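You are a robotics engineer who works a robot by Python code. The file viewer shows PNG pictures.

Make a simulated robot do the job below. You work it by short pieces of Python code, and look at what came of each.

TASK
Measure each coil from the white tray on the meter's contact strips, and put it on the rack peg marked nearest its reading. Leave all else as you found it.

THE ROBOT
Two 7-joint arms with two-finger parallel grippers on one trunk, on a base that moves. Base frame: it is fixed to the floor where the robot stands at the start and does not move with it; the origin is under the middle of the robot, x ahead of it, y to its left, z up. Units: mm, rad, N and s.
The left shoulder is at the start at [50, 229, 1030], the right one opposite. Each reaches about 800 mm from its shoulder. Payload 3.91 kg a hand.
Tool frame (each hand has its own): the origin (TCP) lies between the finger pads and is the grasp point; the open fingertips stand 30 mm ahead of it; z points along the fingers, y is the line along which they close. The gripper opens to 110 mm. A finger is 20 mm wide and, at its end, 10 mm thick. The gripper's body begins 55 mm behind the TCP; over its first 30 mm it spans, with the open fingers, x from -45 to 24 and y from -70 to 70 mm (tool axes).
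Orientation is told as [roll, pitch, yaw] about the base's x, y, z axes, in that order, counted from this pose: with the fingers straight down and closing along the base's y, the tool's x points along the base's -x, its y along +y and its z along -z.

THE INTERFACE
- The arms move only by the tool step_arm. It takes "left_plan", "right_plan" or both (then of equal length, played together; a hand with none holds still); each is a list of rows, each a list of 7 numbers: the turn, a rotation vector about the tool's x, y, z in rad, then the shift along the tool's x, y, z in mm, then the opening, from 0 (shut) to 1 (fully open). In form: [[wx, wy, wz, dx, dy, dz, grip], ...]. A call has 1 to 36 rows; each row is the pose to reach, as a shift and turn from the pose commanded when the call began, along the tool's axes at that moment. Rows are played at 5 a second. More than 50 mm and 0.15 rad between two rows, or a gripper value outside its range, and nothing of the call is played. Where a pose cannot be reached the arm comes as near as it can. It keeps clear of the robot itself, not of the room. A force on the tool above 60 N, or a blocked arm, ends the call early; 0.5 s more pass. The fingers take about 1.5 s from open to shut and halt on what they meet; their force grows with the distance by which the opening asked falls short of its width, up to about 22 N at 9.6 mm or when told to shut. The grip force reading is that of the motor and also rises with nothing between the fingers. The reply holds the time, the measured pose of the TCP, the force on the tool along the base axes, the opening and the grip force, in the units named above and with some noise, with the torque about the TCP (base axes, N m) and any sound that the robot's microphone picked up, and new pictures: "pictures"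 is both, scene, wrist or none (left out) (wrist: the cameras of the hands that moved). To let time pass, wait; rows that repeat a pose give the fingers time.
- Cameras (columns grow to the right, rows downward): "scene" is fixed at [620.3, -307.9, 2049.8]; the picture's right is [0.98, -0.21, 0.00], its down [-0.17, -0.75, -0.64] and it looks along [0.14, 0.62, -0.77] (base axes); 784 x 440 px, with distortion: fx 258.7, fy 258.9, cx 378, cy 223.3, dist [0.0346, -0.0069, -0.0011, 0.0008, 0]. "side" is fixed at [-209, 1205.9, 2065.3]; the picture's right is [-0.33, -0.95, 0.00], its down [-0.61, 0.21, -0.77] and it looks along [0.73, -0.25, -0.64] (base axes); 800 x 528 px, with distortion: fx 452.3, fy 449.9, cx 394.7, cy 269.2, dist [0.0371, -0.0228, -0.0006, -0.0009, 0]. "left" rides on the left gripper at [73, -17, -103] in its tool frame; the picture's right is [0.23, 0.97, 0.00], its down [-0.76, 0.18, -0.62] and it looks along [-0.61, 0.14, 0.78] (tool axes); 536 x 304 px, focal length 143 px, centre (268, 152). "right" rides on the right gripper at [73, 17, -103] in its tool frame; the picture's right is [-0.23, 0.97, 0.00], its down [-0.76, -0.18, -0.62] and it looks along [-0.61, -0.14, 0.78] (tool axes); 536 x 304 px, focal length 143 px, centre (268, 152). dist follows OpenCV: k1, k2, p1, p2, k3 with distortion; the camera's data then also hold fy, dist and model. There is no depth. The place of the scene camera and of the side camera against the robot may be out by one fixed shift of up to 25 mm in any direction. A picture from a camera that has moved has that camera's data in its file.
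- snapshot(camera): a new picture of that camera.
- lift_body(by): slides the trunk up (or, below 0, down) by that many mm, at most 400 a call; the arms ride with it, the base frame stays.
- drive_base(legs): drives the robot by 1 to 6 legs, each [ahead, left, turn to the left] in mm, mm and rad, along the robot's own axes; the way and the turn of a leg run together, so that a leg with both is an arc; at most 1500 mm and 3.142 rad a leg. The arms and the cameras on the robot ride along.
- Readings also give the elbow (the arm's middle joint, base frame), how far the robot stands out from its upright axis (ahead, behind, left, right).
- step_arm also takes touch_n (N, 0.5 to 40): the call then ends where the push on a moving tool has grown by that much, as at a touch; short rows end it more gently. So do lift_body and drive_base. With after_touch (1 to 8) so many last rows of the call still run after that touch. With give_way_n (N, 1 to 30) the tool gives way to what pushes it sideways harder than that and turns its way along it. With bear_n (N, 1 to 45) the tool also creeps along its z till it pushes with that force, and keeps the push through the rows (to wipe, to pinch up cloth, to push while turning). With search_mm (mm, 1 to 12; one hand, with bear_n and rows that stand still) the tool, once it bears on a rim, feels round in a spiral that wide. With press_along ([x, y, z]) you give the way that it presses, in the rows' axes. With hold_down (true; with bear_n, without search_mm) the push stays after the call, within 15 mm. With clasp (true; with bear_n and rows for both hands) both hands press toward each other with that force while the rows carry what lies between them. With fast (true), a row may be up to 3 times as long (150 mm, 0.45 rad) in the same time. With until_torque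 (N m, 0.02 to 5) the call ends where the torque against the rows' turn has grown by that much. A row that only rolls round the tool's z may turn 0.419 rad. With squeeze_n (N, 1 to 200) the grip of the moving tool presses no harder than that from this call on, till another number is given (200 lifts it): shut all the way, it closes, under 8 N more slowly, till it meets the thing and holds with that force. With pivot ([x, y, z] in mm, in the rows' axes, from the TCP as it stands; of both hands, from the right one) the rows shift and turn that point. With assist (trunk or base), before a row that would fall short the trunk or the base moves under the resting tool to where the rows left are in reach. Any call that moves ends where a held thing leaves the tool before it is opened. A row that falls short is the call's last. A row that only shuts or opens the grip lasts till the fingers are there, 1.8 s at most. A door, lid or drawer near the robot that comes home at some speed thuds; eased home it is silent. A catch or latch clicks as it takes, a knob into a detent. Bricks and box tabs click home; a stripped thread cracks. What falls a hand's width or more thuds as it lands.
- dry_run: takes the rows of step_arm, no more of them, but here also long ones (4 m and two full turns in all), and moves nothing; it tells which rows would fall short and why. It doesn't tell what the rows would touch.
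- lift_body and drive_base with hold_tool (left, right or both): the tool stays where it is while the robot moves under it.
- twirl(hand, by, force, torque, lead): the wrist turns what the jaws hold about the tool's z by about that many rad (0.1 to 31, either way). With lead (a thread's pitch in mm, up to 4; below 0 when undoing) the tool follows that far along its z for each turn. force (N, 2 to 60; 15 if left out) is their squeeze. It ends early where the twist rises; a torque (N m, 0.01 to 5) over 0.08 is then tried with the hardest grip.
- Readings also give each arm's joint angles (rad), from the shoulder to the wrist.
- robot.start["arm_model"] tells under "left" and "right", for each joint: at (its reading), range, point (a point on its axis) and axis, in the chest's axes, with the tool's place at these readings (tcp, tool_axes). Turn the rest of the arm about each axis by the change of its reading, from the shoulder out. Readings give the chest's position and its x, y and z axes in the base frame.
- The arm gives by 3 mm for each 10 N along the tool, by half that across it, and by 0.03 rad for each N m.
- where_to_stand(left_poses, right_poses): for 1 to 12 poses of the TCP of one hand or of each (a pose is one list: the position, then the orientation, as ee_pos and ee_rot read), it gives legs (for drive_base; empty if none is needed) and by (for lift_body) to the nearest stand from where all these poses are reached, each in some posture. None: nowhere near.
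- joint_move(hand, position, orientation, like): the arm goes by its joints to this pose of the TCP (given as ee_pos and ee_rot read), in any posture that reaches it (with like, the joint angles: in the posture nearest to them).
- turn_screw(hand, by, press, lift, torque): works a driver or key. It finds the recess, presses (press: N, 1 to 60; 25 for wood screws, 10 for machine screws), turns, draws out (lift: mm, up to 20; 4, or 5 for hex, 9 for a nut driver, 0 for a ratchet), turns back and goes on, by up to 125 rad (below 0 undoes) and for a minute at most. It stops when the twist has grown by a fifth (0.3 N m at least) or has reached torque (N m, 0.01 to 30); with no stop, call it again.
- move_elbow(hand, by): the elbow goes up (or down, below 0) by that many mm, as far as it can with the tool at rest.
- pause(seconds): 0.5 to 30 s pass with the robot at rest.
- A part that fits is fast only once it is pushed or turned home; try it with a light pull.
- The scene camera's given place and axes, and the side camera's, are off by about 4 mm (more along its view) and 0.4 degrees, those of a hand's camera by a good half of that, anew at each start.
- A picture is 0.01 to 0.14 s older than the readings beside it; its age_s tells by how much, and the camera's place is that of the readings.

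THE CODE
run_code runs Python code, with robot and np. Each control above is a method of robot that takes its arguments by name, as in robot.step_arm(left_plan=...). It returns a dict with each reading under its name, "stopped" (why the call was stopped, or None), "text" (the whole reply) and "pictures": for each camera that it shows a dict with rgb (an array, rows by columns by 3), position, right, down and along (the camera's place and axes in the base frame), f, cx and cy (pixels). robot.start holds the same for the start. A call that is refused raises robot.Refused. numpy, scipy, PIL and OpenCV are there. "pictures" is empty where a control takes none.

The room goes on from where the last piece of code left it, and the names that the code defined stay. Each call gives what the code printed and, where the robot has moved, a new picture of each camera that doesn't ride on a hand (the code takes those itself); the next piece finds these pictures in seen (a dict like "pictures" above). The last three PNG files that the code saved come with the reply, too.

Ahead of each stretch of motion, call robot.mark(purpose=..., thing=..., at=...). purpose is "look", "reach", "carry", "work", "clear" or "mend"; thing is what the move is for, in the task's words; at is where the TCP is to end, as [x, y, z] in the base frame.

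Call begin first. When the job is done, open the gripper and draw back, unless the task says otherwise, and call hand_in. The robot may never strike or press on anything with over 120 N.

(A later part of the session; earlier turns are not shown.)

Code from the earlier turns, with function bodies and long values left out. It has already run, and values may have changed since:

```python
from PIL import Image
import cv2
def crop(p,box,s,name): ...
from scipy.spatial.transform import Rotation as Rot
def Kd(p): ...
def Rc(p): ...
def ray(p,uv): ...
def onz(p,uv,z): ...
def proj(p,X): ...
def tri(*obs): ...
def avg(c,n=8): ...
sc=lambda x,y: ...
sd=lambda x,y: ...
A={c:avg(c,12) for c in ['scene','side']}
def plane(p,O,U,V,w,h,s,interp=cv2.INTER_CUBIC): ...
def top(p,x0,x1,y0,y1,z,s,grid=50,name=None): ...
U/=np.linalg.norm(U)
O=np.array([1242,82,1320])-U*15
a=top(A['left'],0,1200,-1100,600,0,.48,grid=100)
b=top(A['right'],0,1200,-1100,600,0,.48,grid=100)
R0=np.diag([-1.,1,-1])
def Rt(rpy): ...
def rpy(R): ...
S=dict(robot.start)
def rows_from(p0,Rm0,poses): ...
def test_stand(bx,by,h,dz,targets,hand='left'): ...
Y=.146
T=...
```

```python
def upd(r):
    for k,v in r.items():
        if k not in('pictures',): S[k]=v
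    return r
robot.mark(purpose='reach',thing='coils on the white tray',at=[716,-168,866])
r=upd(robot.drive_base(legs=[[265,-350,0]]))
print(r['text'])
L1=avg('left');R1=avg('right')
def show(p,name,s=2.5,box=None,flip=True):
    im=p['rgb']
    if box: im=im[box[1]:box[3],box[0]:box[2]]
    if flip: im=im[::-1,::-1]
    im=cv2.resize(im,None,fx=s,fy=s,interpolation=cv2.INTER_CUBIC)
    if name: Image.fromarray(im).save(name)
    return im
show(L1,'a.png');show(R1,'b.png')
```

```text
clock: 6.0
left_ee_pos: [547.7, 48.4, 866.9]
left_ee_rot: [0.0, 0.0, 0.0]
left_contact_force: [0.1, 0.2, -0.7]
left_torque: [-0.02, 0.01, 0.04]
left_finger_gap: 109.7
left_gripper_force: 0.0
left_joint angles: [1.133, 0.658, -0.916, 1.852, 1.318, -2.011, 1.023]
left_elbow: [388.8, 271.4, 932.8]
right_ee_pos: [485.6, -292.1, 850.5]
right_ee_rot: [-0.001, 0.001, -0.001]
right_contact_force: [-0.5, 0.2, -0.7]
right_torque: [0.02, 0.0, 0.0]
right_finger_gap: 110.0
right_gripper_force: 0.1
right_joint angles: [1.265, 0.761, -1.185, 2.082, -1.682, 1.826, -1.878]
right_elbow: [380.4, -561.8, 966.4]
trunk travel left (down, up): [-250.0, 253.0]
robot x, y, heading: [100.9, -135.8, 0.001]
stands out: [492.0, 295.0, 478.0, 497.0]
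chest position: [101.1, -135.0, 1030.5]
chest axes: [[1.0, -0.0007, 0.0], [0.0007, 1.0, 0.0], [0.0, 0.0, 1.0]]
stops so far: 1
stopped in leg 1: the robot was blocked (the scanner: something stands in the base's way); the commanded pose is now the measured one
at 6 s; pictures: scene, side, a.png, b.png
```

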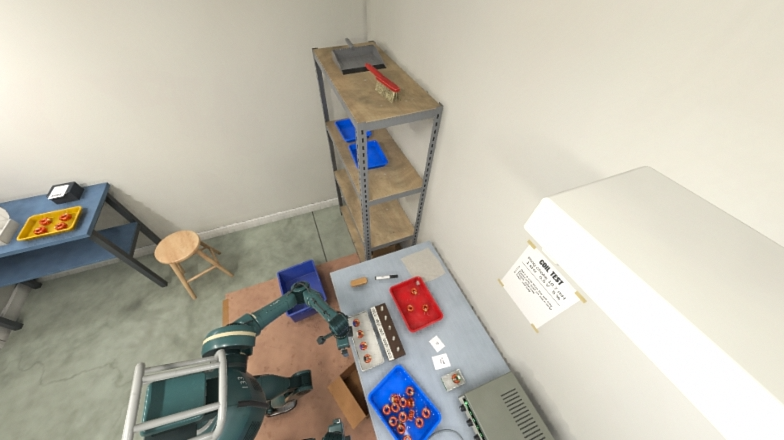

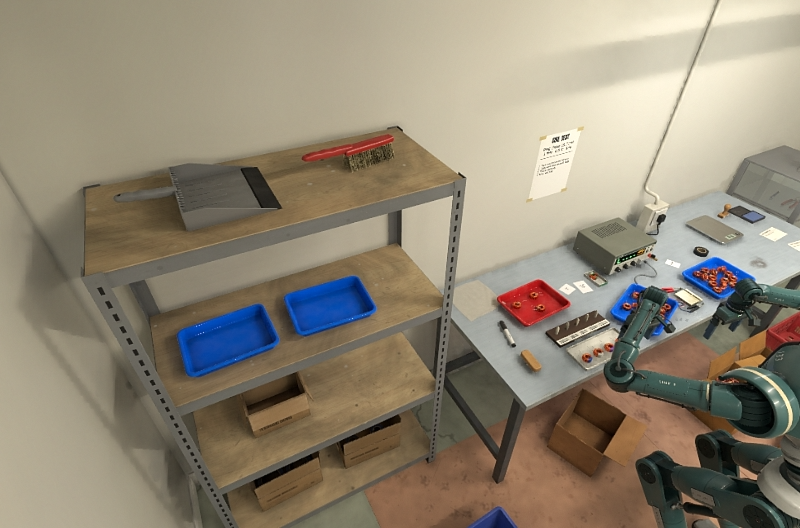

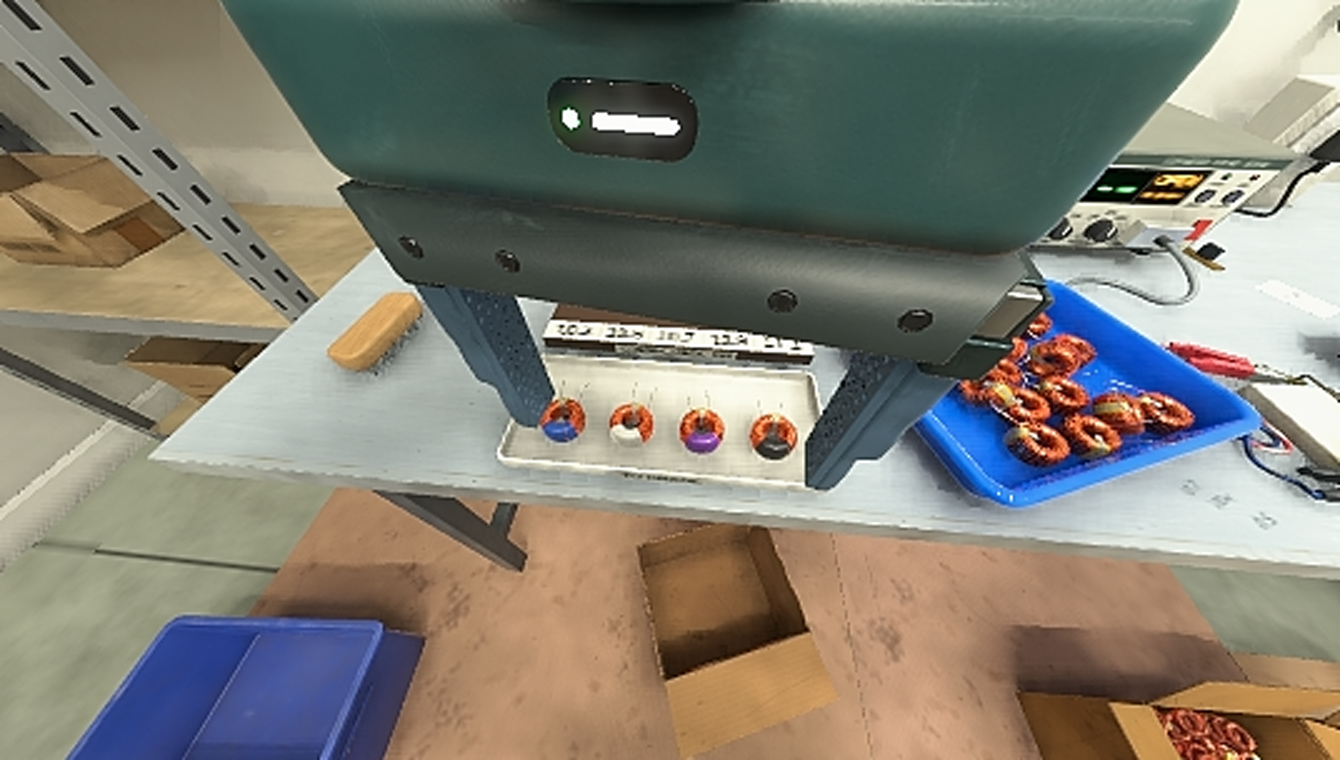

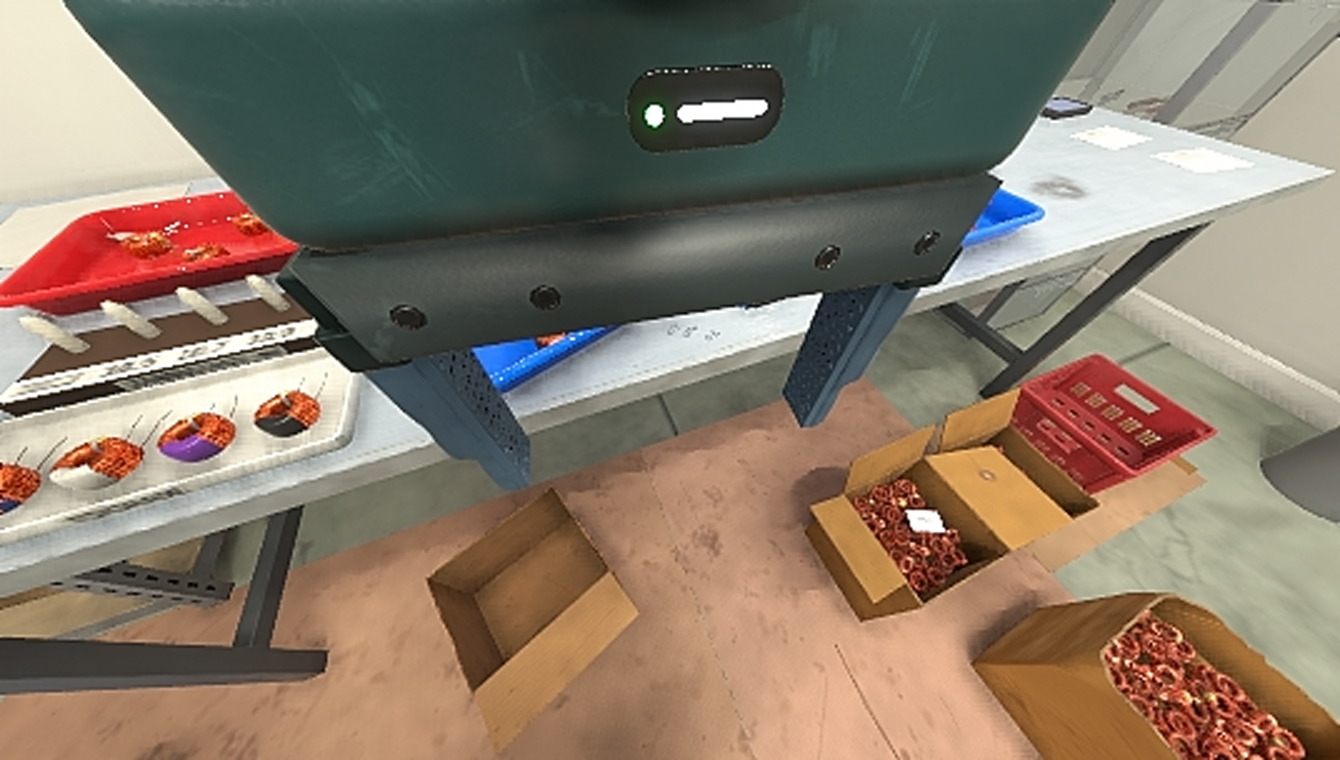

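```python
def fl(x,y,s=2.5,box=(0,0,536,304)):
    return (box[2]-1-((x+.5)/s-.5),box[3]-1-((y+.5)/s-.5))
B={c:avg(c,6) for c in ['scene','side']}
print('flap L',tri((A['scene'],(80+995/4,240+588/4)),(B['side'],(625,466)),(L1,fl(681,758)),(R1,fl(497,752))))
print('flap R',tri((A['scene'],(80+1098/4,240+750/4)),(B['side'],(647,427)),(L1,fl(836,695)),(R1,fl(638,614))))
print('knee',tri((B['scene'],(311,378)),(B['side'],(656,453))))
print('boxdiff',np.abs(A['side']['rgb'][425:475,545:600].astype(int)-B['side']['rgb'][425:475,545:600]).mean())
show(L1,'a.png',10,(200,100,345,190))
show(R1,'b.png',8,(385,80,536,205))
top(L1,560,760,-70,240,701,4.5,grid=0,name='c.png')
print(robot.where_to_stand(left_poses=[[750,190,740,0,0,Y],[740,-470,745,0,0,Y],[606,157,725,0,0,Y]])['text'])
print(robot.where_to_stand(right_poses=[[750,190,740,0,0,Y],[740,-470,745,0,0,Y],[606,157,725,0,0,Y]])['text'])
```

```text
flap L (array([372. , -11.4, 201.9]), [8.9, 6.1, 2.1, 2.1])
flap R (array([ 494. , -238.2,  193.5]), [12.8, 8.4, 5.9, 3.4])
knee (array([309.3,   6.6, 441.3]), [15.0, 15.0])
boxdiff 5.271272727272727
legs: [[75.0, -225.0, 0.0], [0.0, 0.0, -0.524]]
by: -100.0
legs: [[0.0, -75.0, 0.0], [0.0, 0.0, 1.571]]
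by: -100.0
at 6 s; pictures: scene, side, a.png, b.png, c.png
```

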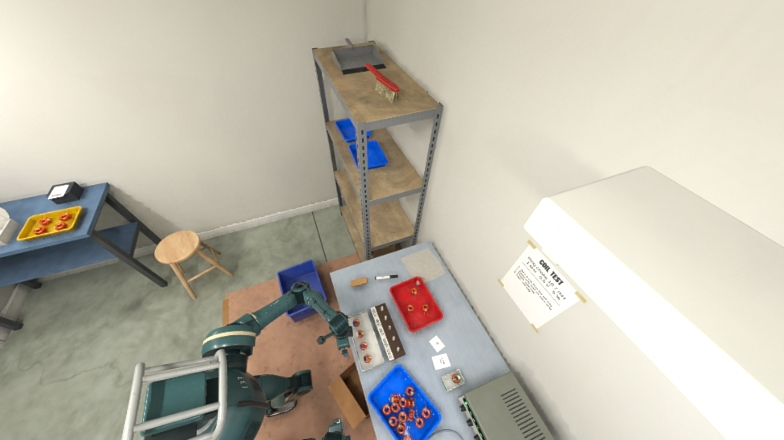

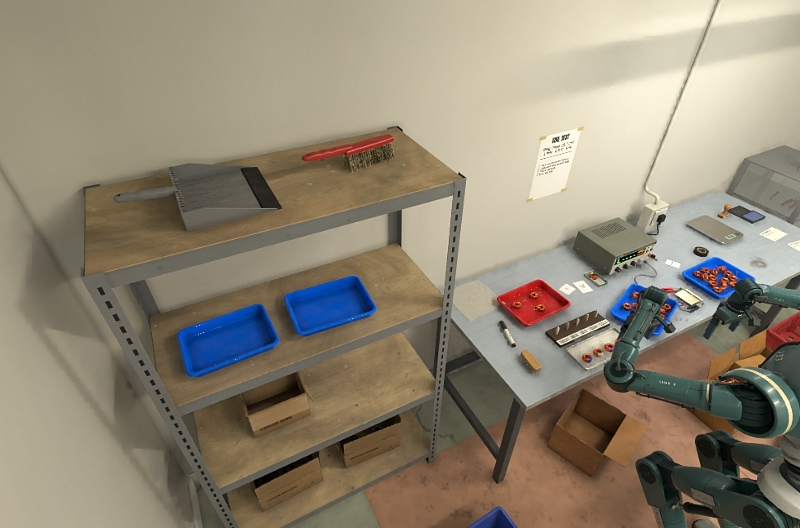

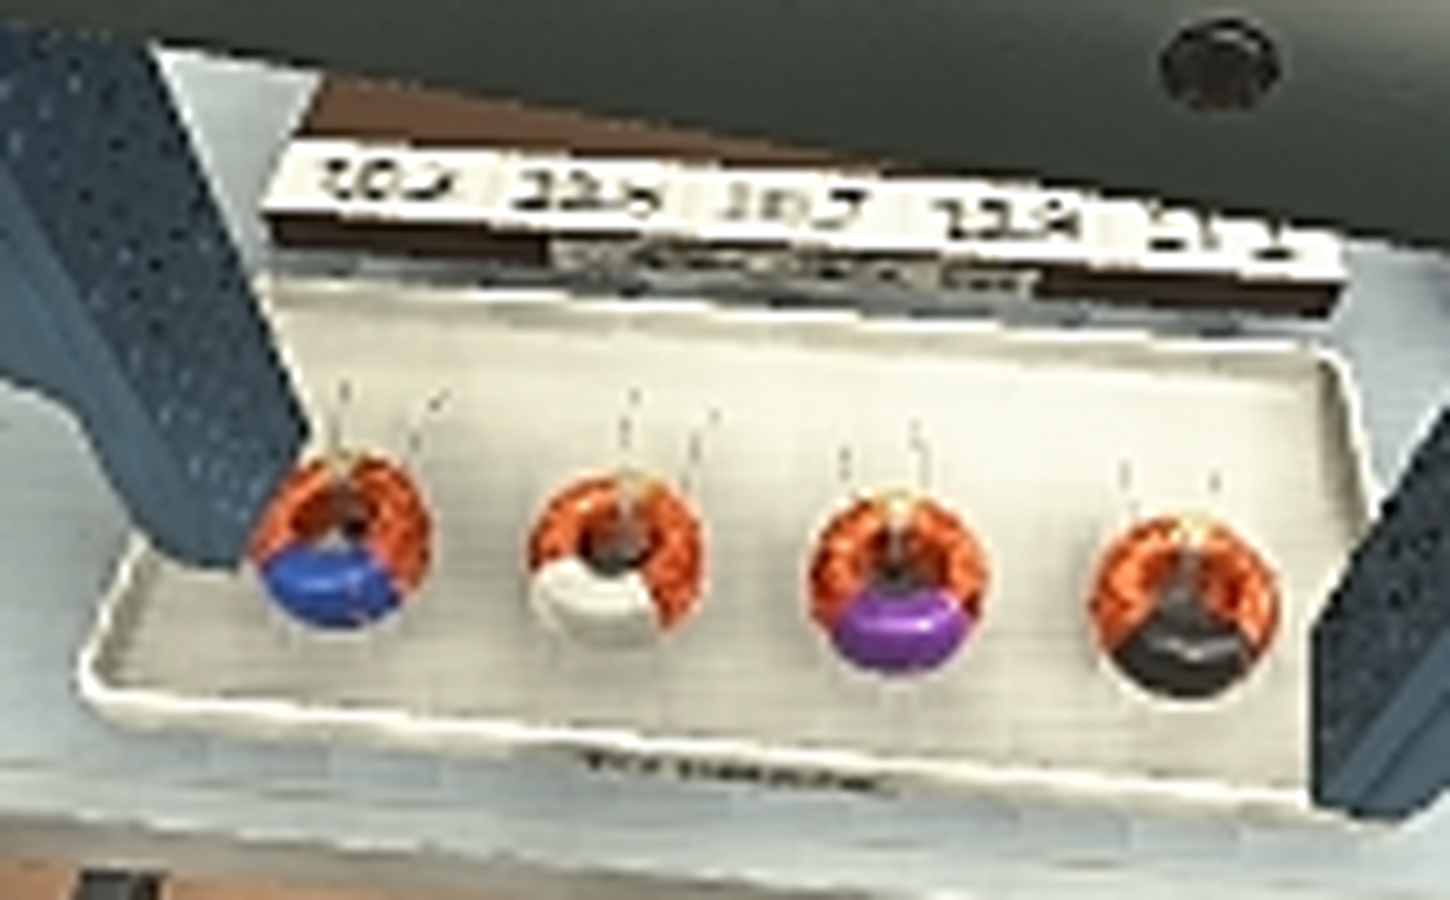

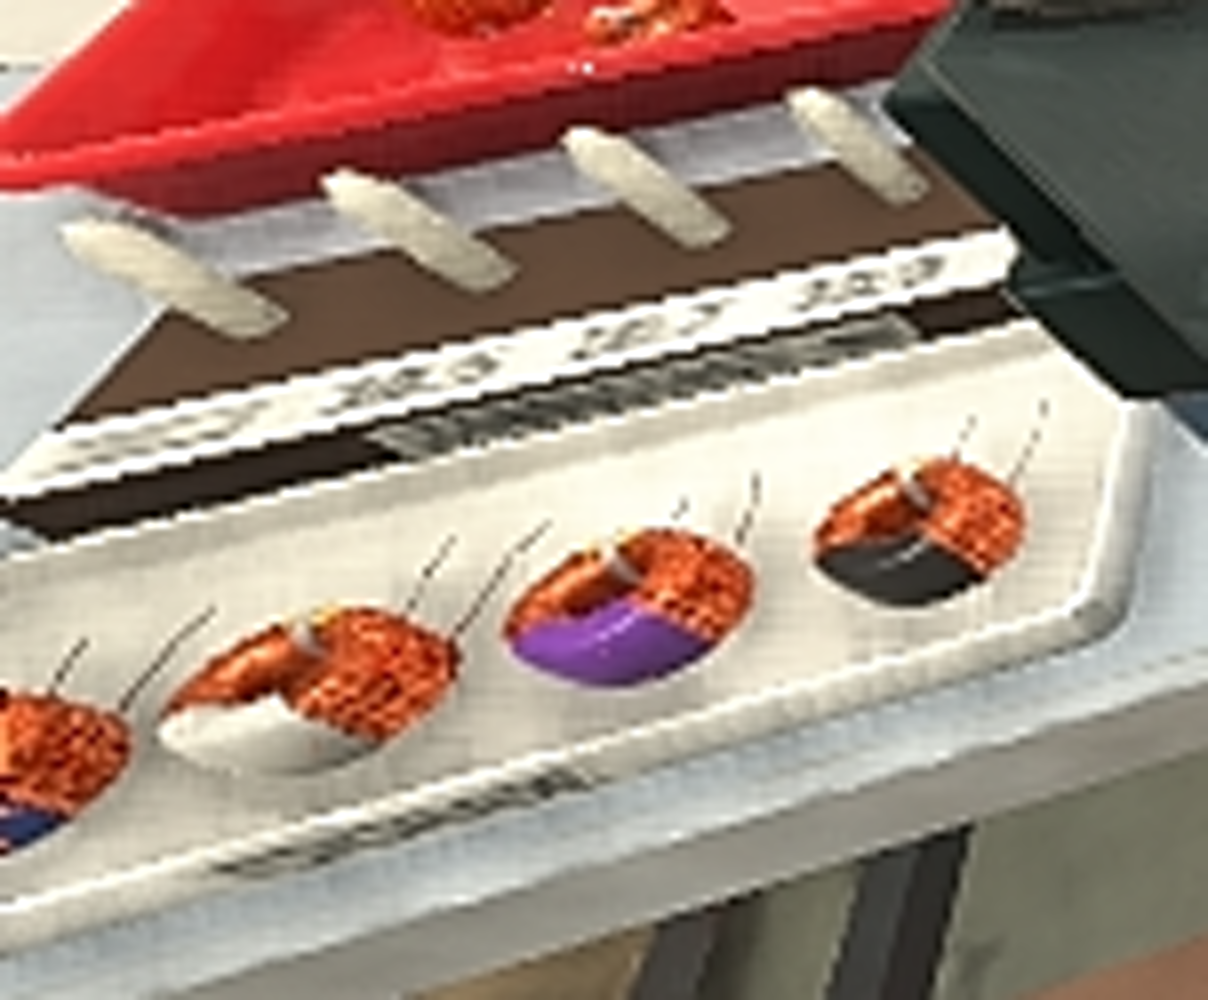

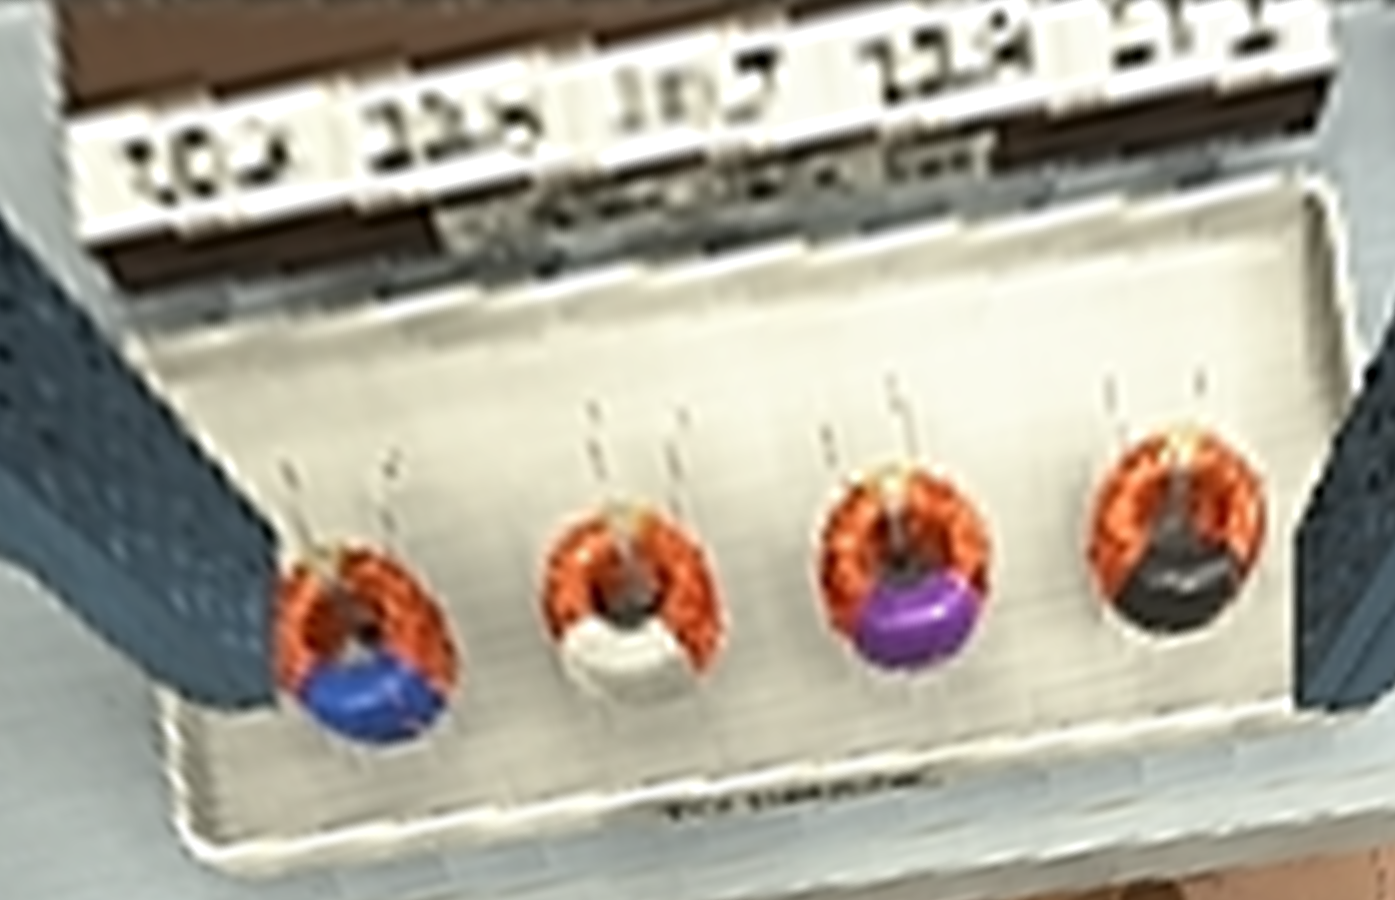

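```python
LP=[[750,190,750,0,0,Y],[740,-470,745,0,0,Y],[606,157,725,0,0,Y]]
for x in [700,750,800,850,900]:
    print(x,robot.where_to_stand(left_poses=LP,right_poses=[[x,-650,800,0,0,0]])['text'].replace('\n',' '))
for y in [0,-150,-300,-400]:
  for x in [700,780,860,940]:
    print(y,x,robot.where_to_stand(left_poses=[[x,y+229,800,0,0,0]],right_poses=[[x,y-229,800,0,0,0]])['text'].replace('\n',' '))
```

```text
700 legs: [[75.0, -225.0, 0.0], [0.0, 0.0, -0.262]] by: -100.0
750 legs: None by: None
800 legs: None by: None
850 legs: None by: None
900 legs: None by: None
0 700 legs: [] by: 0.0
0 780 legs: None by: None
0 860 legs: None by: None
0 940 legs: None by: None
-150 700 legs: [[75.0, -225.0, 0.0]] by: 0.0
-150 780 legs: None by: None
-150 860 legs: None by: None
-150 940 legs: None by: None
-300 700 legs: [[75.0, -225.0, 0.0]] by: 0.0
-300 780 legs: [[75.0, -225.0, 0.0]] by: 0.0
-300 860 legs: None by: None
-300 940 legs: None by: None
-400 700 legs: [[75.0, -225.0, 0.0]] by: 0.0
-400 780 legs: [[75.0, -225.0, 0.0]] by: 0.0
-400 860 legs: None by: None
-400 940 legs: None by: None
at 6 s; pictures: scene, side
```

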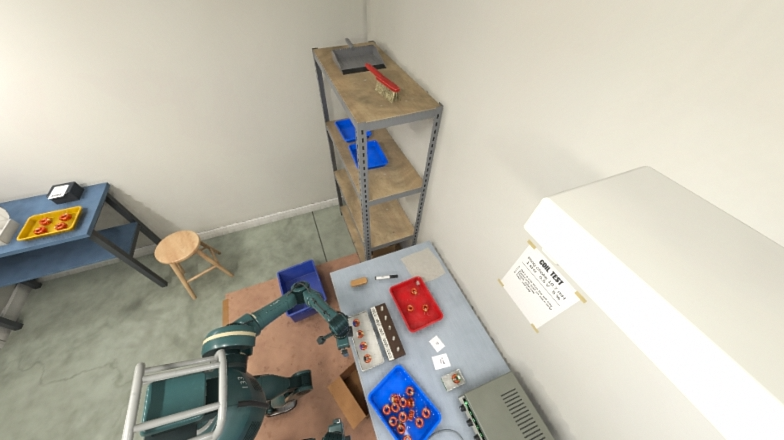

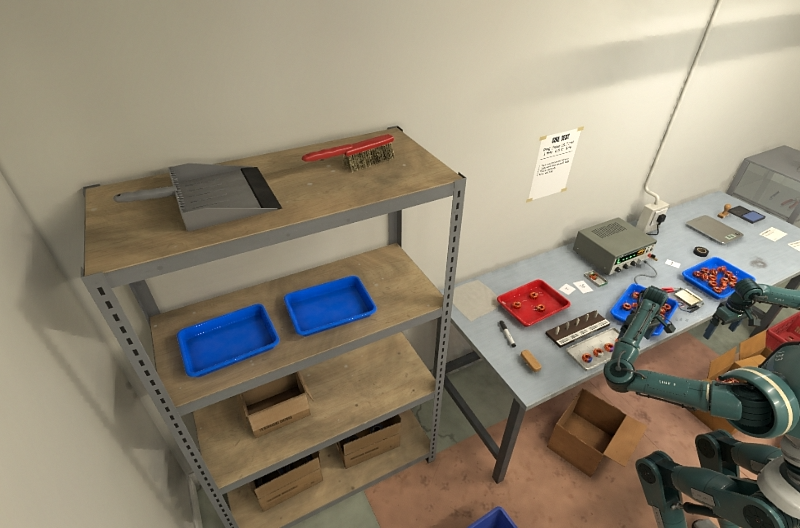

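```python
def test2(bx,by,h,dz,TL,TR):
    b=np.array(S['robot x, y, heading'])
    Rz=Rot.from_euler('z',h-b[2]).as_matrix()
    pl={}
    for hand,tg in(('left',TL),('right',TR)):
        ps=[(Rz.T@(np.array(p,float)-[bx,by,dz])+[b[0],b[1],0],Rz.T@Rt(o),1) for p,o in tg]
        pl[hand+'_plan']=rows_from(np.array(S[hand+'_ee_pos']),Rt(S[hand+'_ee_rot']),ps)
    return robot.dry_run(**pl)['text']
print(Rt((0,-.9,0))[:,2])
T=[((606,157,800),(0,0,Y)),((606,157,725),(0,0,Y)),((606,157,810),(0,0,Y)),((700,-470,810),(0,0,Y)),((740,-470,745),(0,0,Y)),((700,-470,810),(0,0,Y)),((750,195,810),(0,0,Y)),((750,195,735),(0,0,Y)),((630,-14,800),(0,0,Y)),((630,-14,725),(0,0,Y)),((720,-470,755),(0,.3,Y))]
for st in [(187,-358,-.33,0),(187,-358,-.33,-60)]:
  for o in [((800,-690,830),(0,-.9,0)),((860,-680,830),(0,-1.0,0.1))]:
    print(st,o,test2(*st,T,[o]*len(T)))
```

```text
[ 0.78332691  0.         -0.62160997]
(187, -358, -0.33, 0) ((800, -690, 830), (0, -0.9, 0)) every row is in reach
(187, -358, -0.33, 0) ((860, -680, 830), (0, -1.0, 0.1)) every row is in reach
(187, -358, -0.33, -60) ((800, -690, 830), (0, -0.9, 0)) every row is in reach
(187, -358, -0.33, -60) ((860, -680, 830), (0, -1.0, 0.1)) every row is in reach
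at 6 s; pictures: scene, side
```

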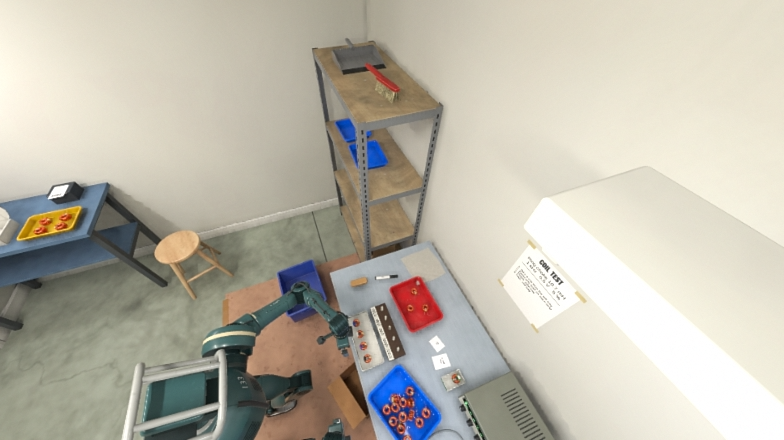

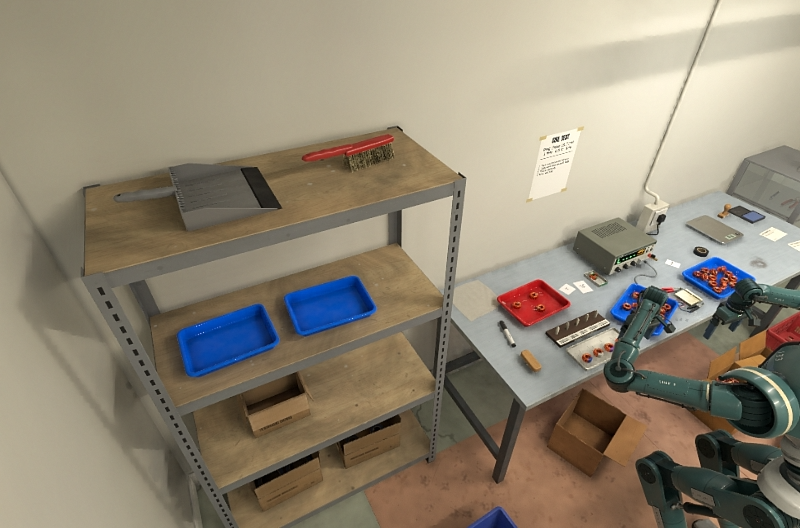

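```python
robot.mark(purpose='reach',thing="coils on the white tray and the meter's contact strips",at=[668,-330,866])
r=upd(robot.drive_base(legs=[[15,-110,0],[88,-99,-0.33]]))
print(r['text'])
L2=avg('left');R2=avg('right')
show(L2,'a.png');show(R2,'b.png')
```

```text
clock: 9.0
left_ee_pos: [664.7, -329.9, 866.4]
left_ee_rot: [-0.001, 0.001, -0.332]
left_contact_force: [-0.5, -0.3, 0.0]
left_torque: [-0.01, 0.01, -0.01]
left_finger_gap: 109.7
left_gripper_force: 0.1
left_joint angles: [1.133, 0.658, -0.916, 1.852, 1.318, -2.011, 1.023]
left_elbow: [589.0, -65.8, 935.8]
right_ee_pos: [496.3, -630.9, 849.8]
right_ee_rot: [0.0, 0.0, -0.332]
right_contact_force: [0.6, 0.1, 0.9]
right_torque: [0.02, 0.02, -0.01]
right_finger_gap: 110.0
right_gripper_force: 0.0
right_joint angles: [1.265, 0.761, -1.185, 2.082, -1.682, 1.826, -1.878]
right_elbow: [306.2, -853.8, 965.6]
trunk travel left (down, up): [-250.0, 253.0]
robot x, y, heading: [181.3, -356.7, -0.33]
stands out: [492.0, 295.0, 478.0, 497.0]
chest position: [184.0, -357.4, 1029.5]
chest axes: [[0.9454, -0.326, -0.0001], [0.326, 0.9454, 0.0002], [0.0, -0.0002, 1.0]]
stops so far: 1
at 9 s; pictures: scene, side, a.png, b.png
```

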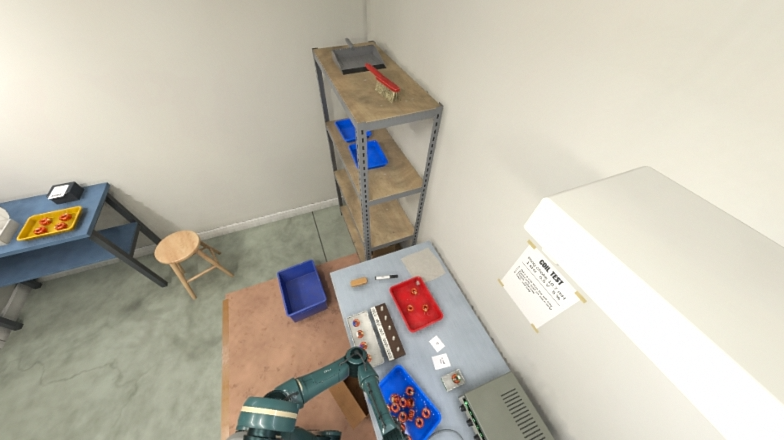

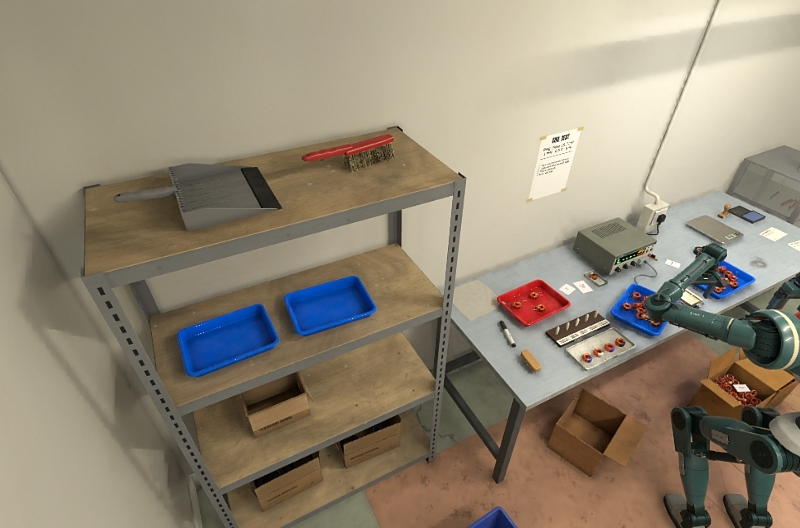

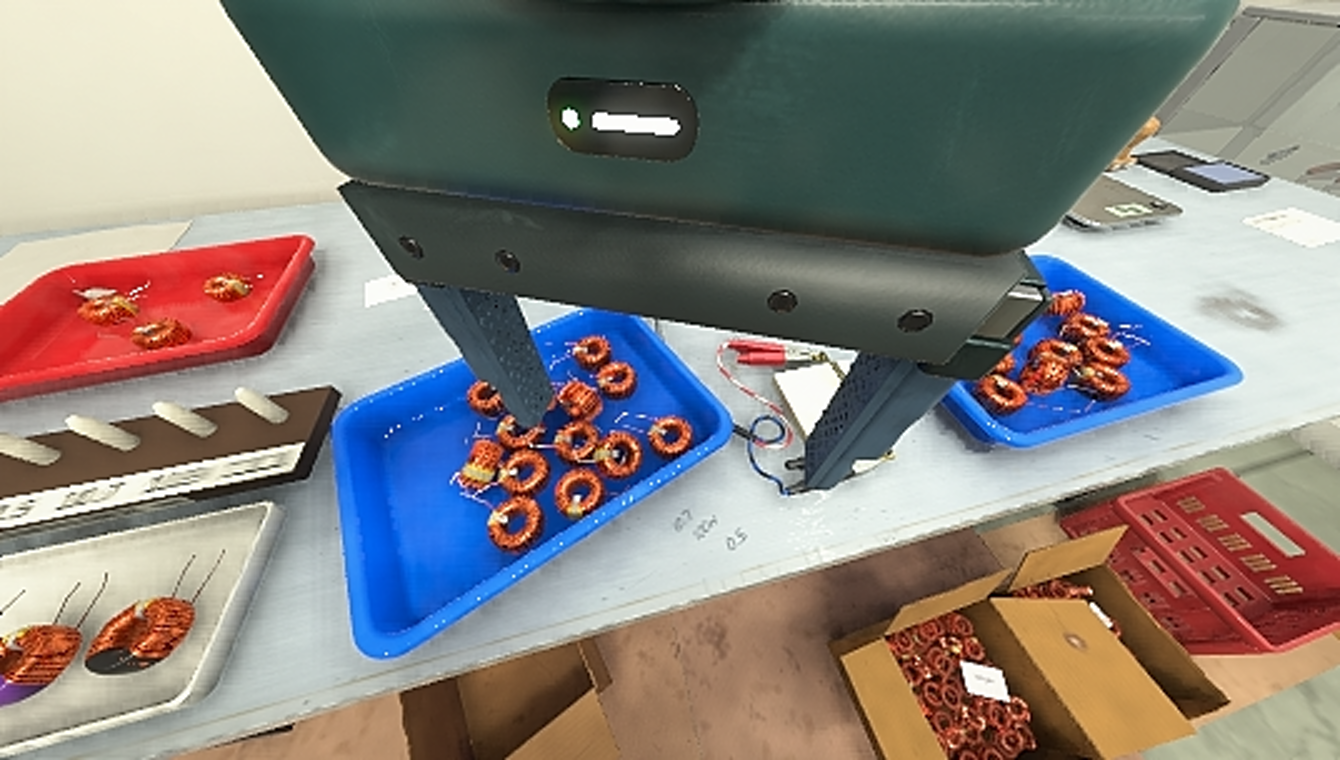

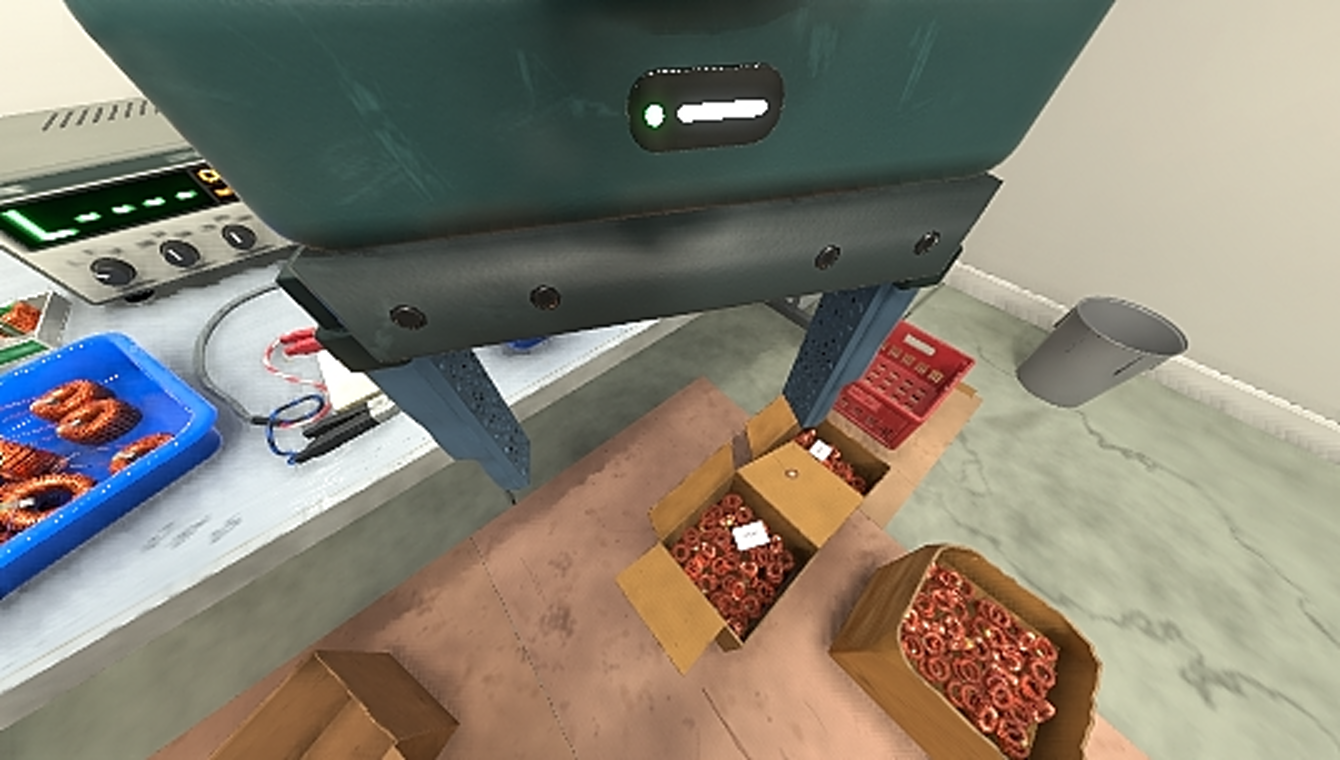

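```python
def zoom(p,box,s,name=None,tick=10):
    # box in flipped picture coordinates (x0,y0,x1,y1), ticks give flipped pixel coordinates
    im=p['rgb'][::-1,::-1][box[1]:box[3],box[0]:box[2]]
    im=cv2.resize(im,None,fx=s,fy=s,interpolation=cv2.INTER_CUBIC)
    if name: Image.fromarray(im).save(name)
    return im
def Z(box,s):
    return lambda x,y:(535-(box[0]+(x+.5)/s-.5),303-(box[1]+(y+.5)/s-.5))
a=zoom(L2,(280,125,370,205),8);b=zoom(R2,(90,120,180,200),8);c=zoom(L1,(446,125,536,205),8)
d=cv2.resize(A['side']['rgb'][280:320,662:707],None,fx=16,fy=16,interpolation=cv2.INTER_CUBIC)
Image.fromarray(np.vstack([np.hstack([a,b]),np.hstack([c,d])])).save('a.png')
zoom(L2,(0,140,150,304),7,'b.png')
zoom(R2,(0,40,130,140),9,'c.png');
```

```text
at 9 s; pictures: a.png, b.png, c.png
```

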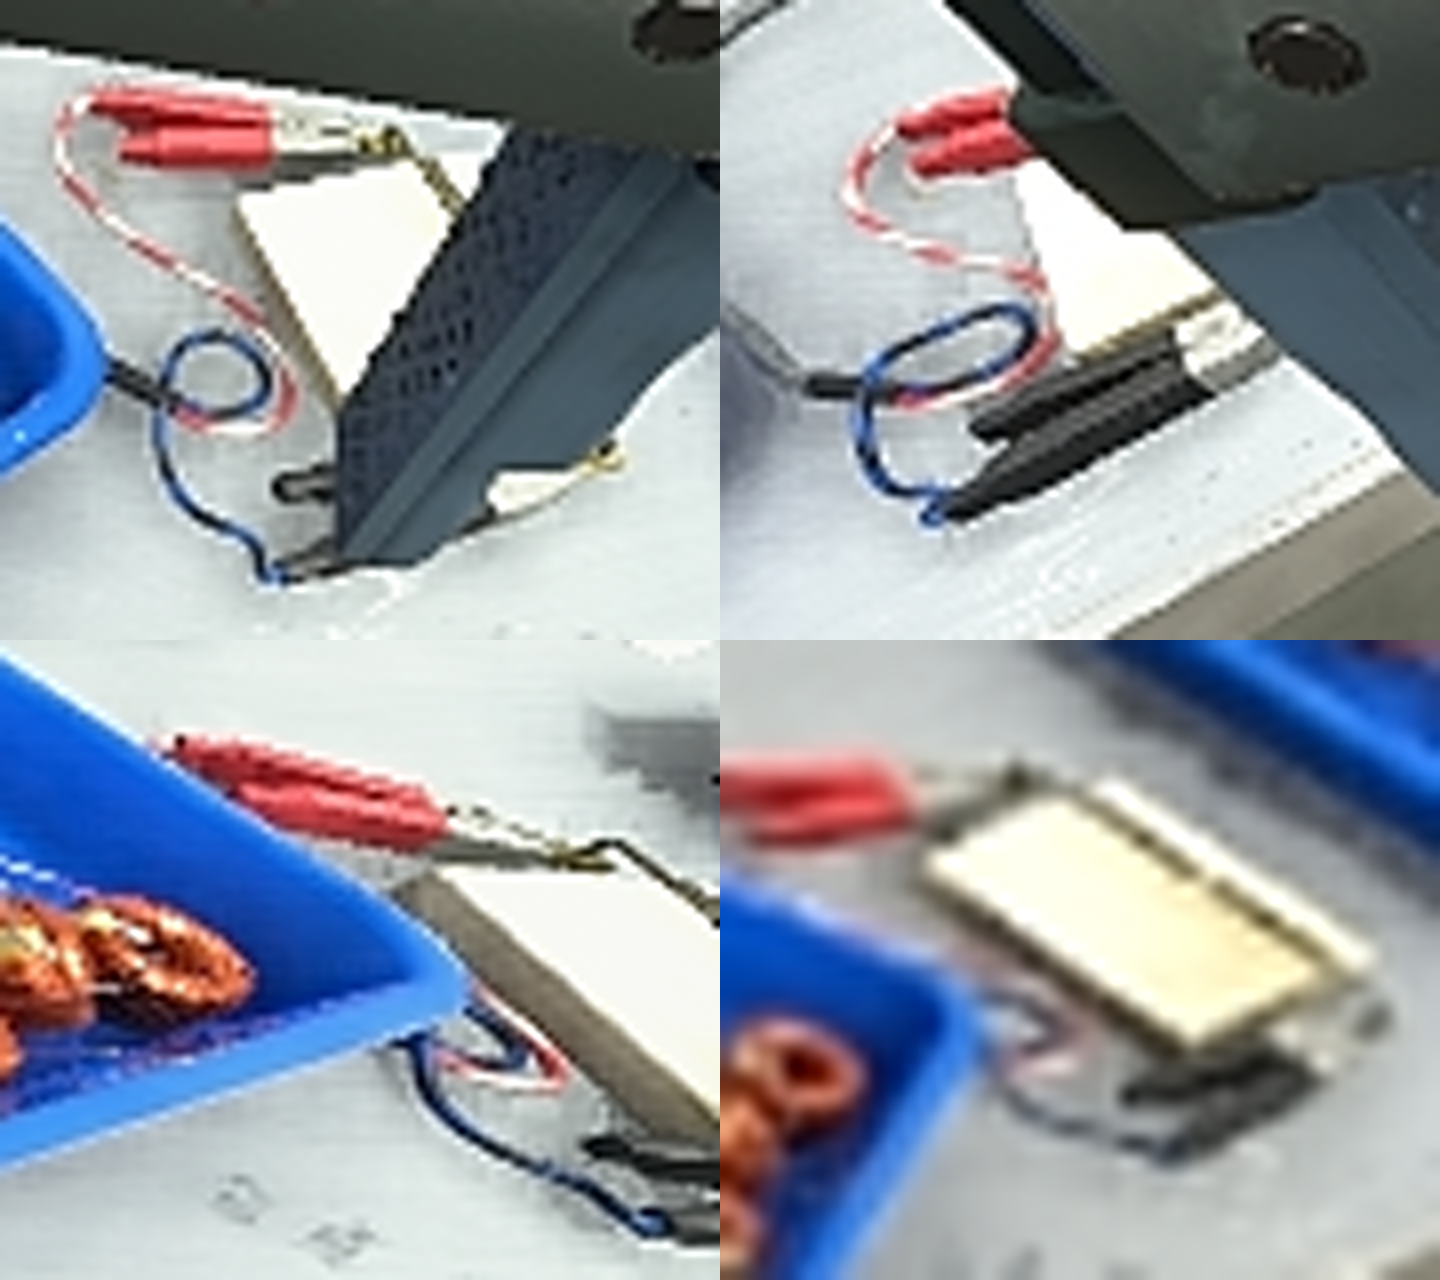

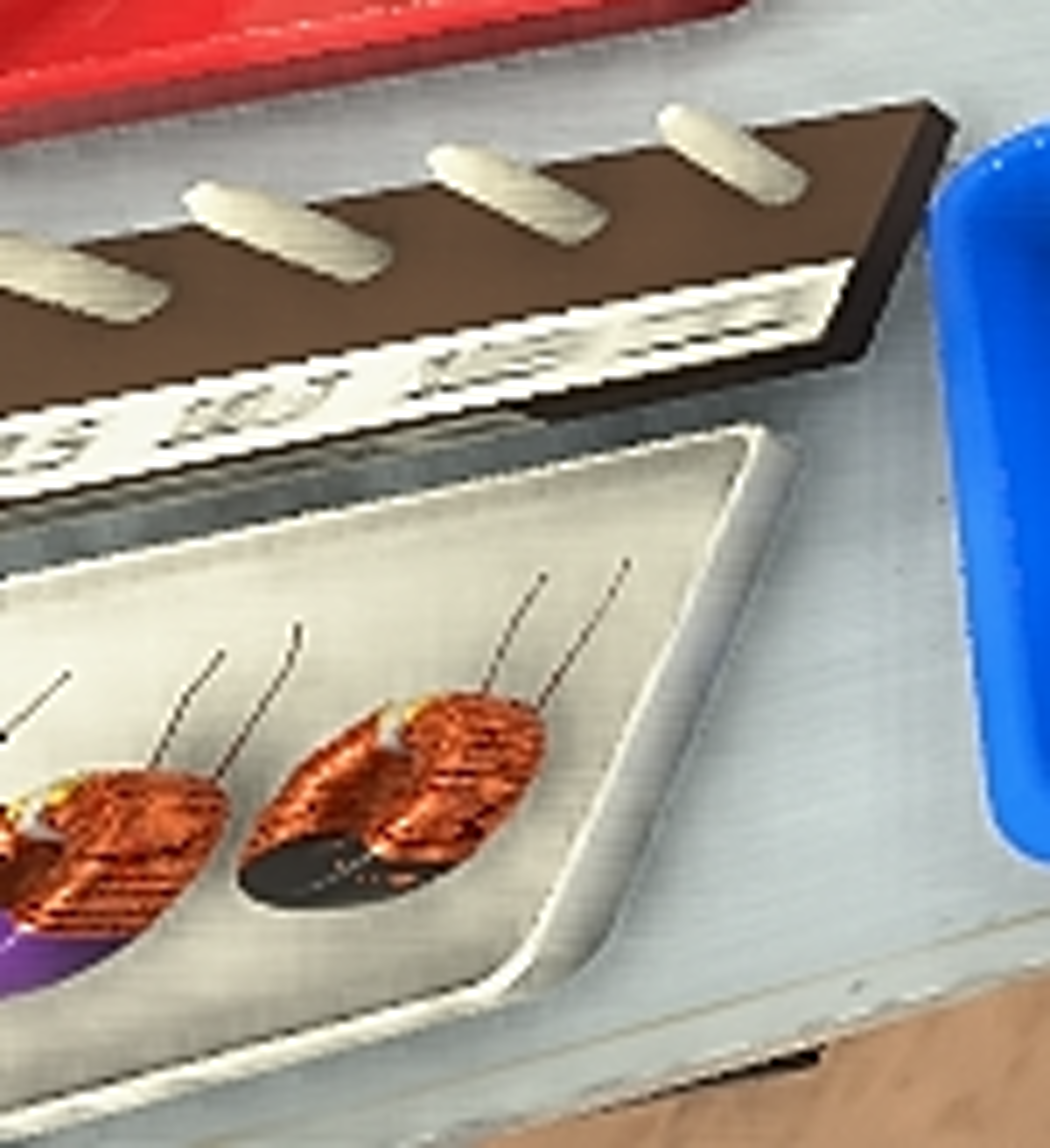

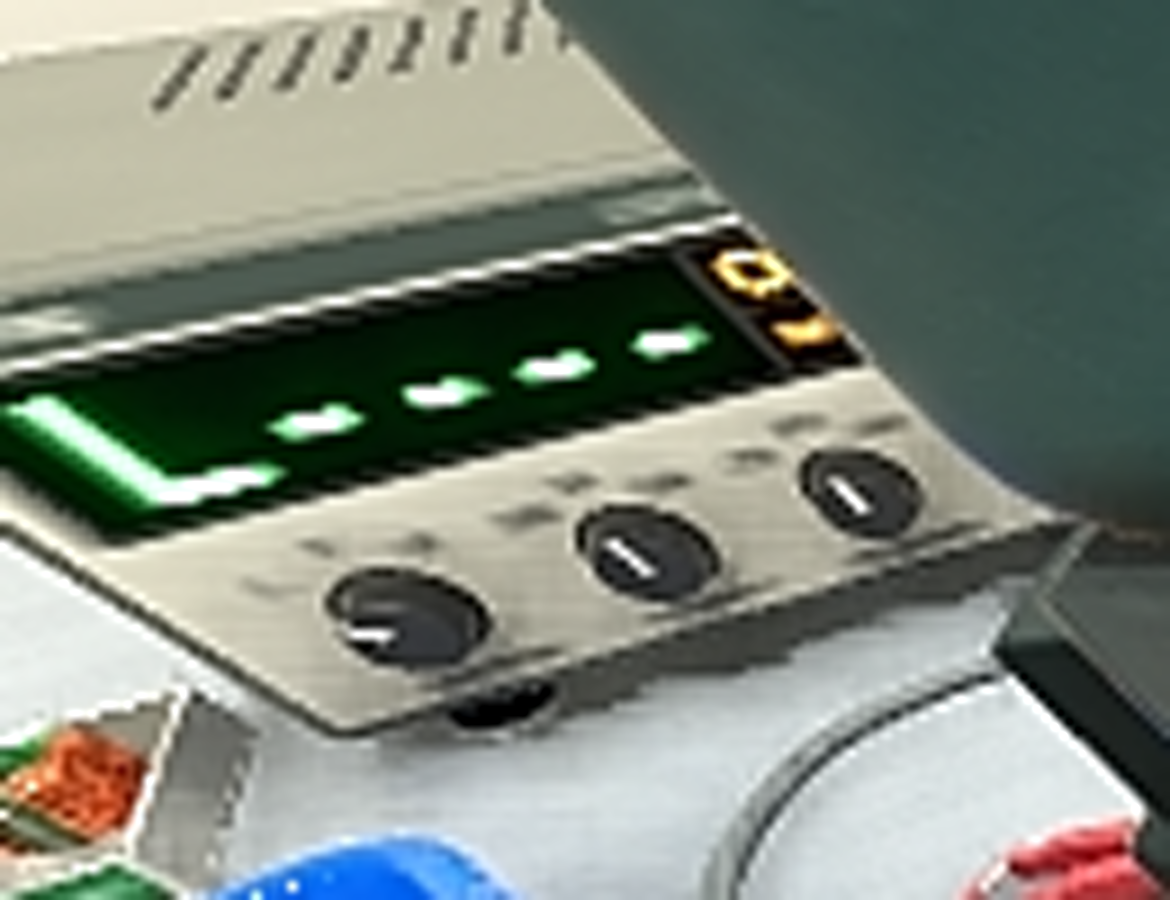

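```python
zL2=Z((280,125),8); zR2=lambda x,y:Z((90,120),8)(x-720,y); zL1=lambda x,y:Z((446,125),8)(x,y-640)
zS=lambda x,y:(662+(x-720+.5)/16-.5,280+(y-640+.5)/16-.5)
print('block far-left top',tri((L2,zL2(241,198)),(L1,zL1(436,870)),(R2,zR2(1010,170))),tri((L2,zL2(241,198)),(L1,zL1(436,870))))
print('block near-left top',tri((R2,zR2(1074,352)),(A['side'],zS(1195,1042))))
print('red tab',tri((L2,zL2(392,135)),(L1,zL1(603,845))))
print('black tail',tri((L2,zL2(275,577)),(L1,zL1(655,1220)),(R2,zR2(935,516))))
print('red tail',tri((L2,zL2(122,150)),(L1,zL1(235,790)),(R2,zR2(912,165))))
b2=Z((0,140),7); r1=Z((0,304-205),8); l1=Z((536-345,304-190),10)
print('peg4 tip',tri((L2,b2(438,157)),(R1,r1(800,97))))
print('peg3 tip',tri((L2,b2(196,193)),(R1,r1(576,136))))
print('peg4 base',tri((L2,b2(578,218)),(R1,r1(903,183))))
print('peg3 base',tri((L2,b2(358,257)),(R1,r1(703,227))))
print('peg2 base',tri((L2,b2(135,297)),(R1,r1(485,270))))
print('rack FR top',tri((L2,b2(826,338)),(L1,l1(1347,280))))
print('rack FR bot',tri((L2,b2(862,360)),(L1,l1(1330,318))))
print('lead4 L',tri((L2,b2(546,574)),(R1,r1(975,415))),'R',tri((L2,b2(629,560)),(R1,r1(1048,398))))
print('lead3 L',tri((L2,b2(224,650)),(R1,r1(688,495))),'R',tri((L2,b2(298,624)),(R1,r1(757,472))))
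print('lead2 R',tri((L2,b2(70,673)),(R1,r1(551,521))))
d2=Z((0,40),9)
print('knob3',tri((R2,d2(848,497)),(L1,fl(1103,228))),'dash4',tri((R2,d2(672,341)),(L1,fl(1126,190))))
```

```text
block far-left top (array([ 787.7, -440.3,  712.9]), [1.4, 1.3, 0.9]) (array([ 790.3, -443.3,  709.9]), [0.1, 0.1])
block near-left top (array([ 708.1, -448.4,  704.6]), [6.6, 6.6])
red tab (array([ 810.6, -496.2,  710.2]), [0.7, 0.7])
black tail (array([ 680.3, -419.5,  707.2]), [0.3, 0.5, 0.4])
red tail (array([ 815.3, -412.2,  707.2]), [1.7, 1.3, 0.9])
peg4 tip (array([776.3,  39.5, 749.6]), [0.0, 0.0])
peg3 tip (array([770.6,  92.8, 749.4]), [0.1, 0.1])
peg4 base (array([777.8,  38.2, 715.8]), [0.4, 0.4])
peg3 base (array([770.3,  90.8, 715.4]), [0.3, 0.3])
peg2 base (array([763.7, 143.7, 714.7]), [0.1, 0.1])
rack FR top (array([732. , -52.7, 714.2]), [0.1, 0.1])
rack FR bot (array([731.2, -52.6, 701.1]), [0.0, 0.0])
lead4 L (array([679.6,  -8.2, 705. ]), [0.3, 0.3]) R (array([680.7, -26.8, 705.8]), [0.4, 0.4])
lead3 L (array([670.9,  60.1, 701. ]), [0.2, 0.2]) R (array([674.6,  45.3, 702. ]), [0.2, 0.2])
lead2 R (array([669.1,  90. , 701.6]), [0.0, 0.0])
knob3 (array([ 992.5, -386.1,  743.1]), [1.6, 1.6]) dash4 (array([1001.4, -379.3,  785.2]), [0.5, 0.5])
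at 9 s; pictures: none, as the robot has not moved
```

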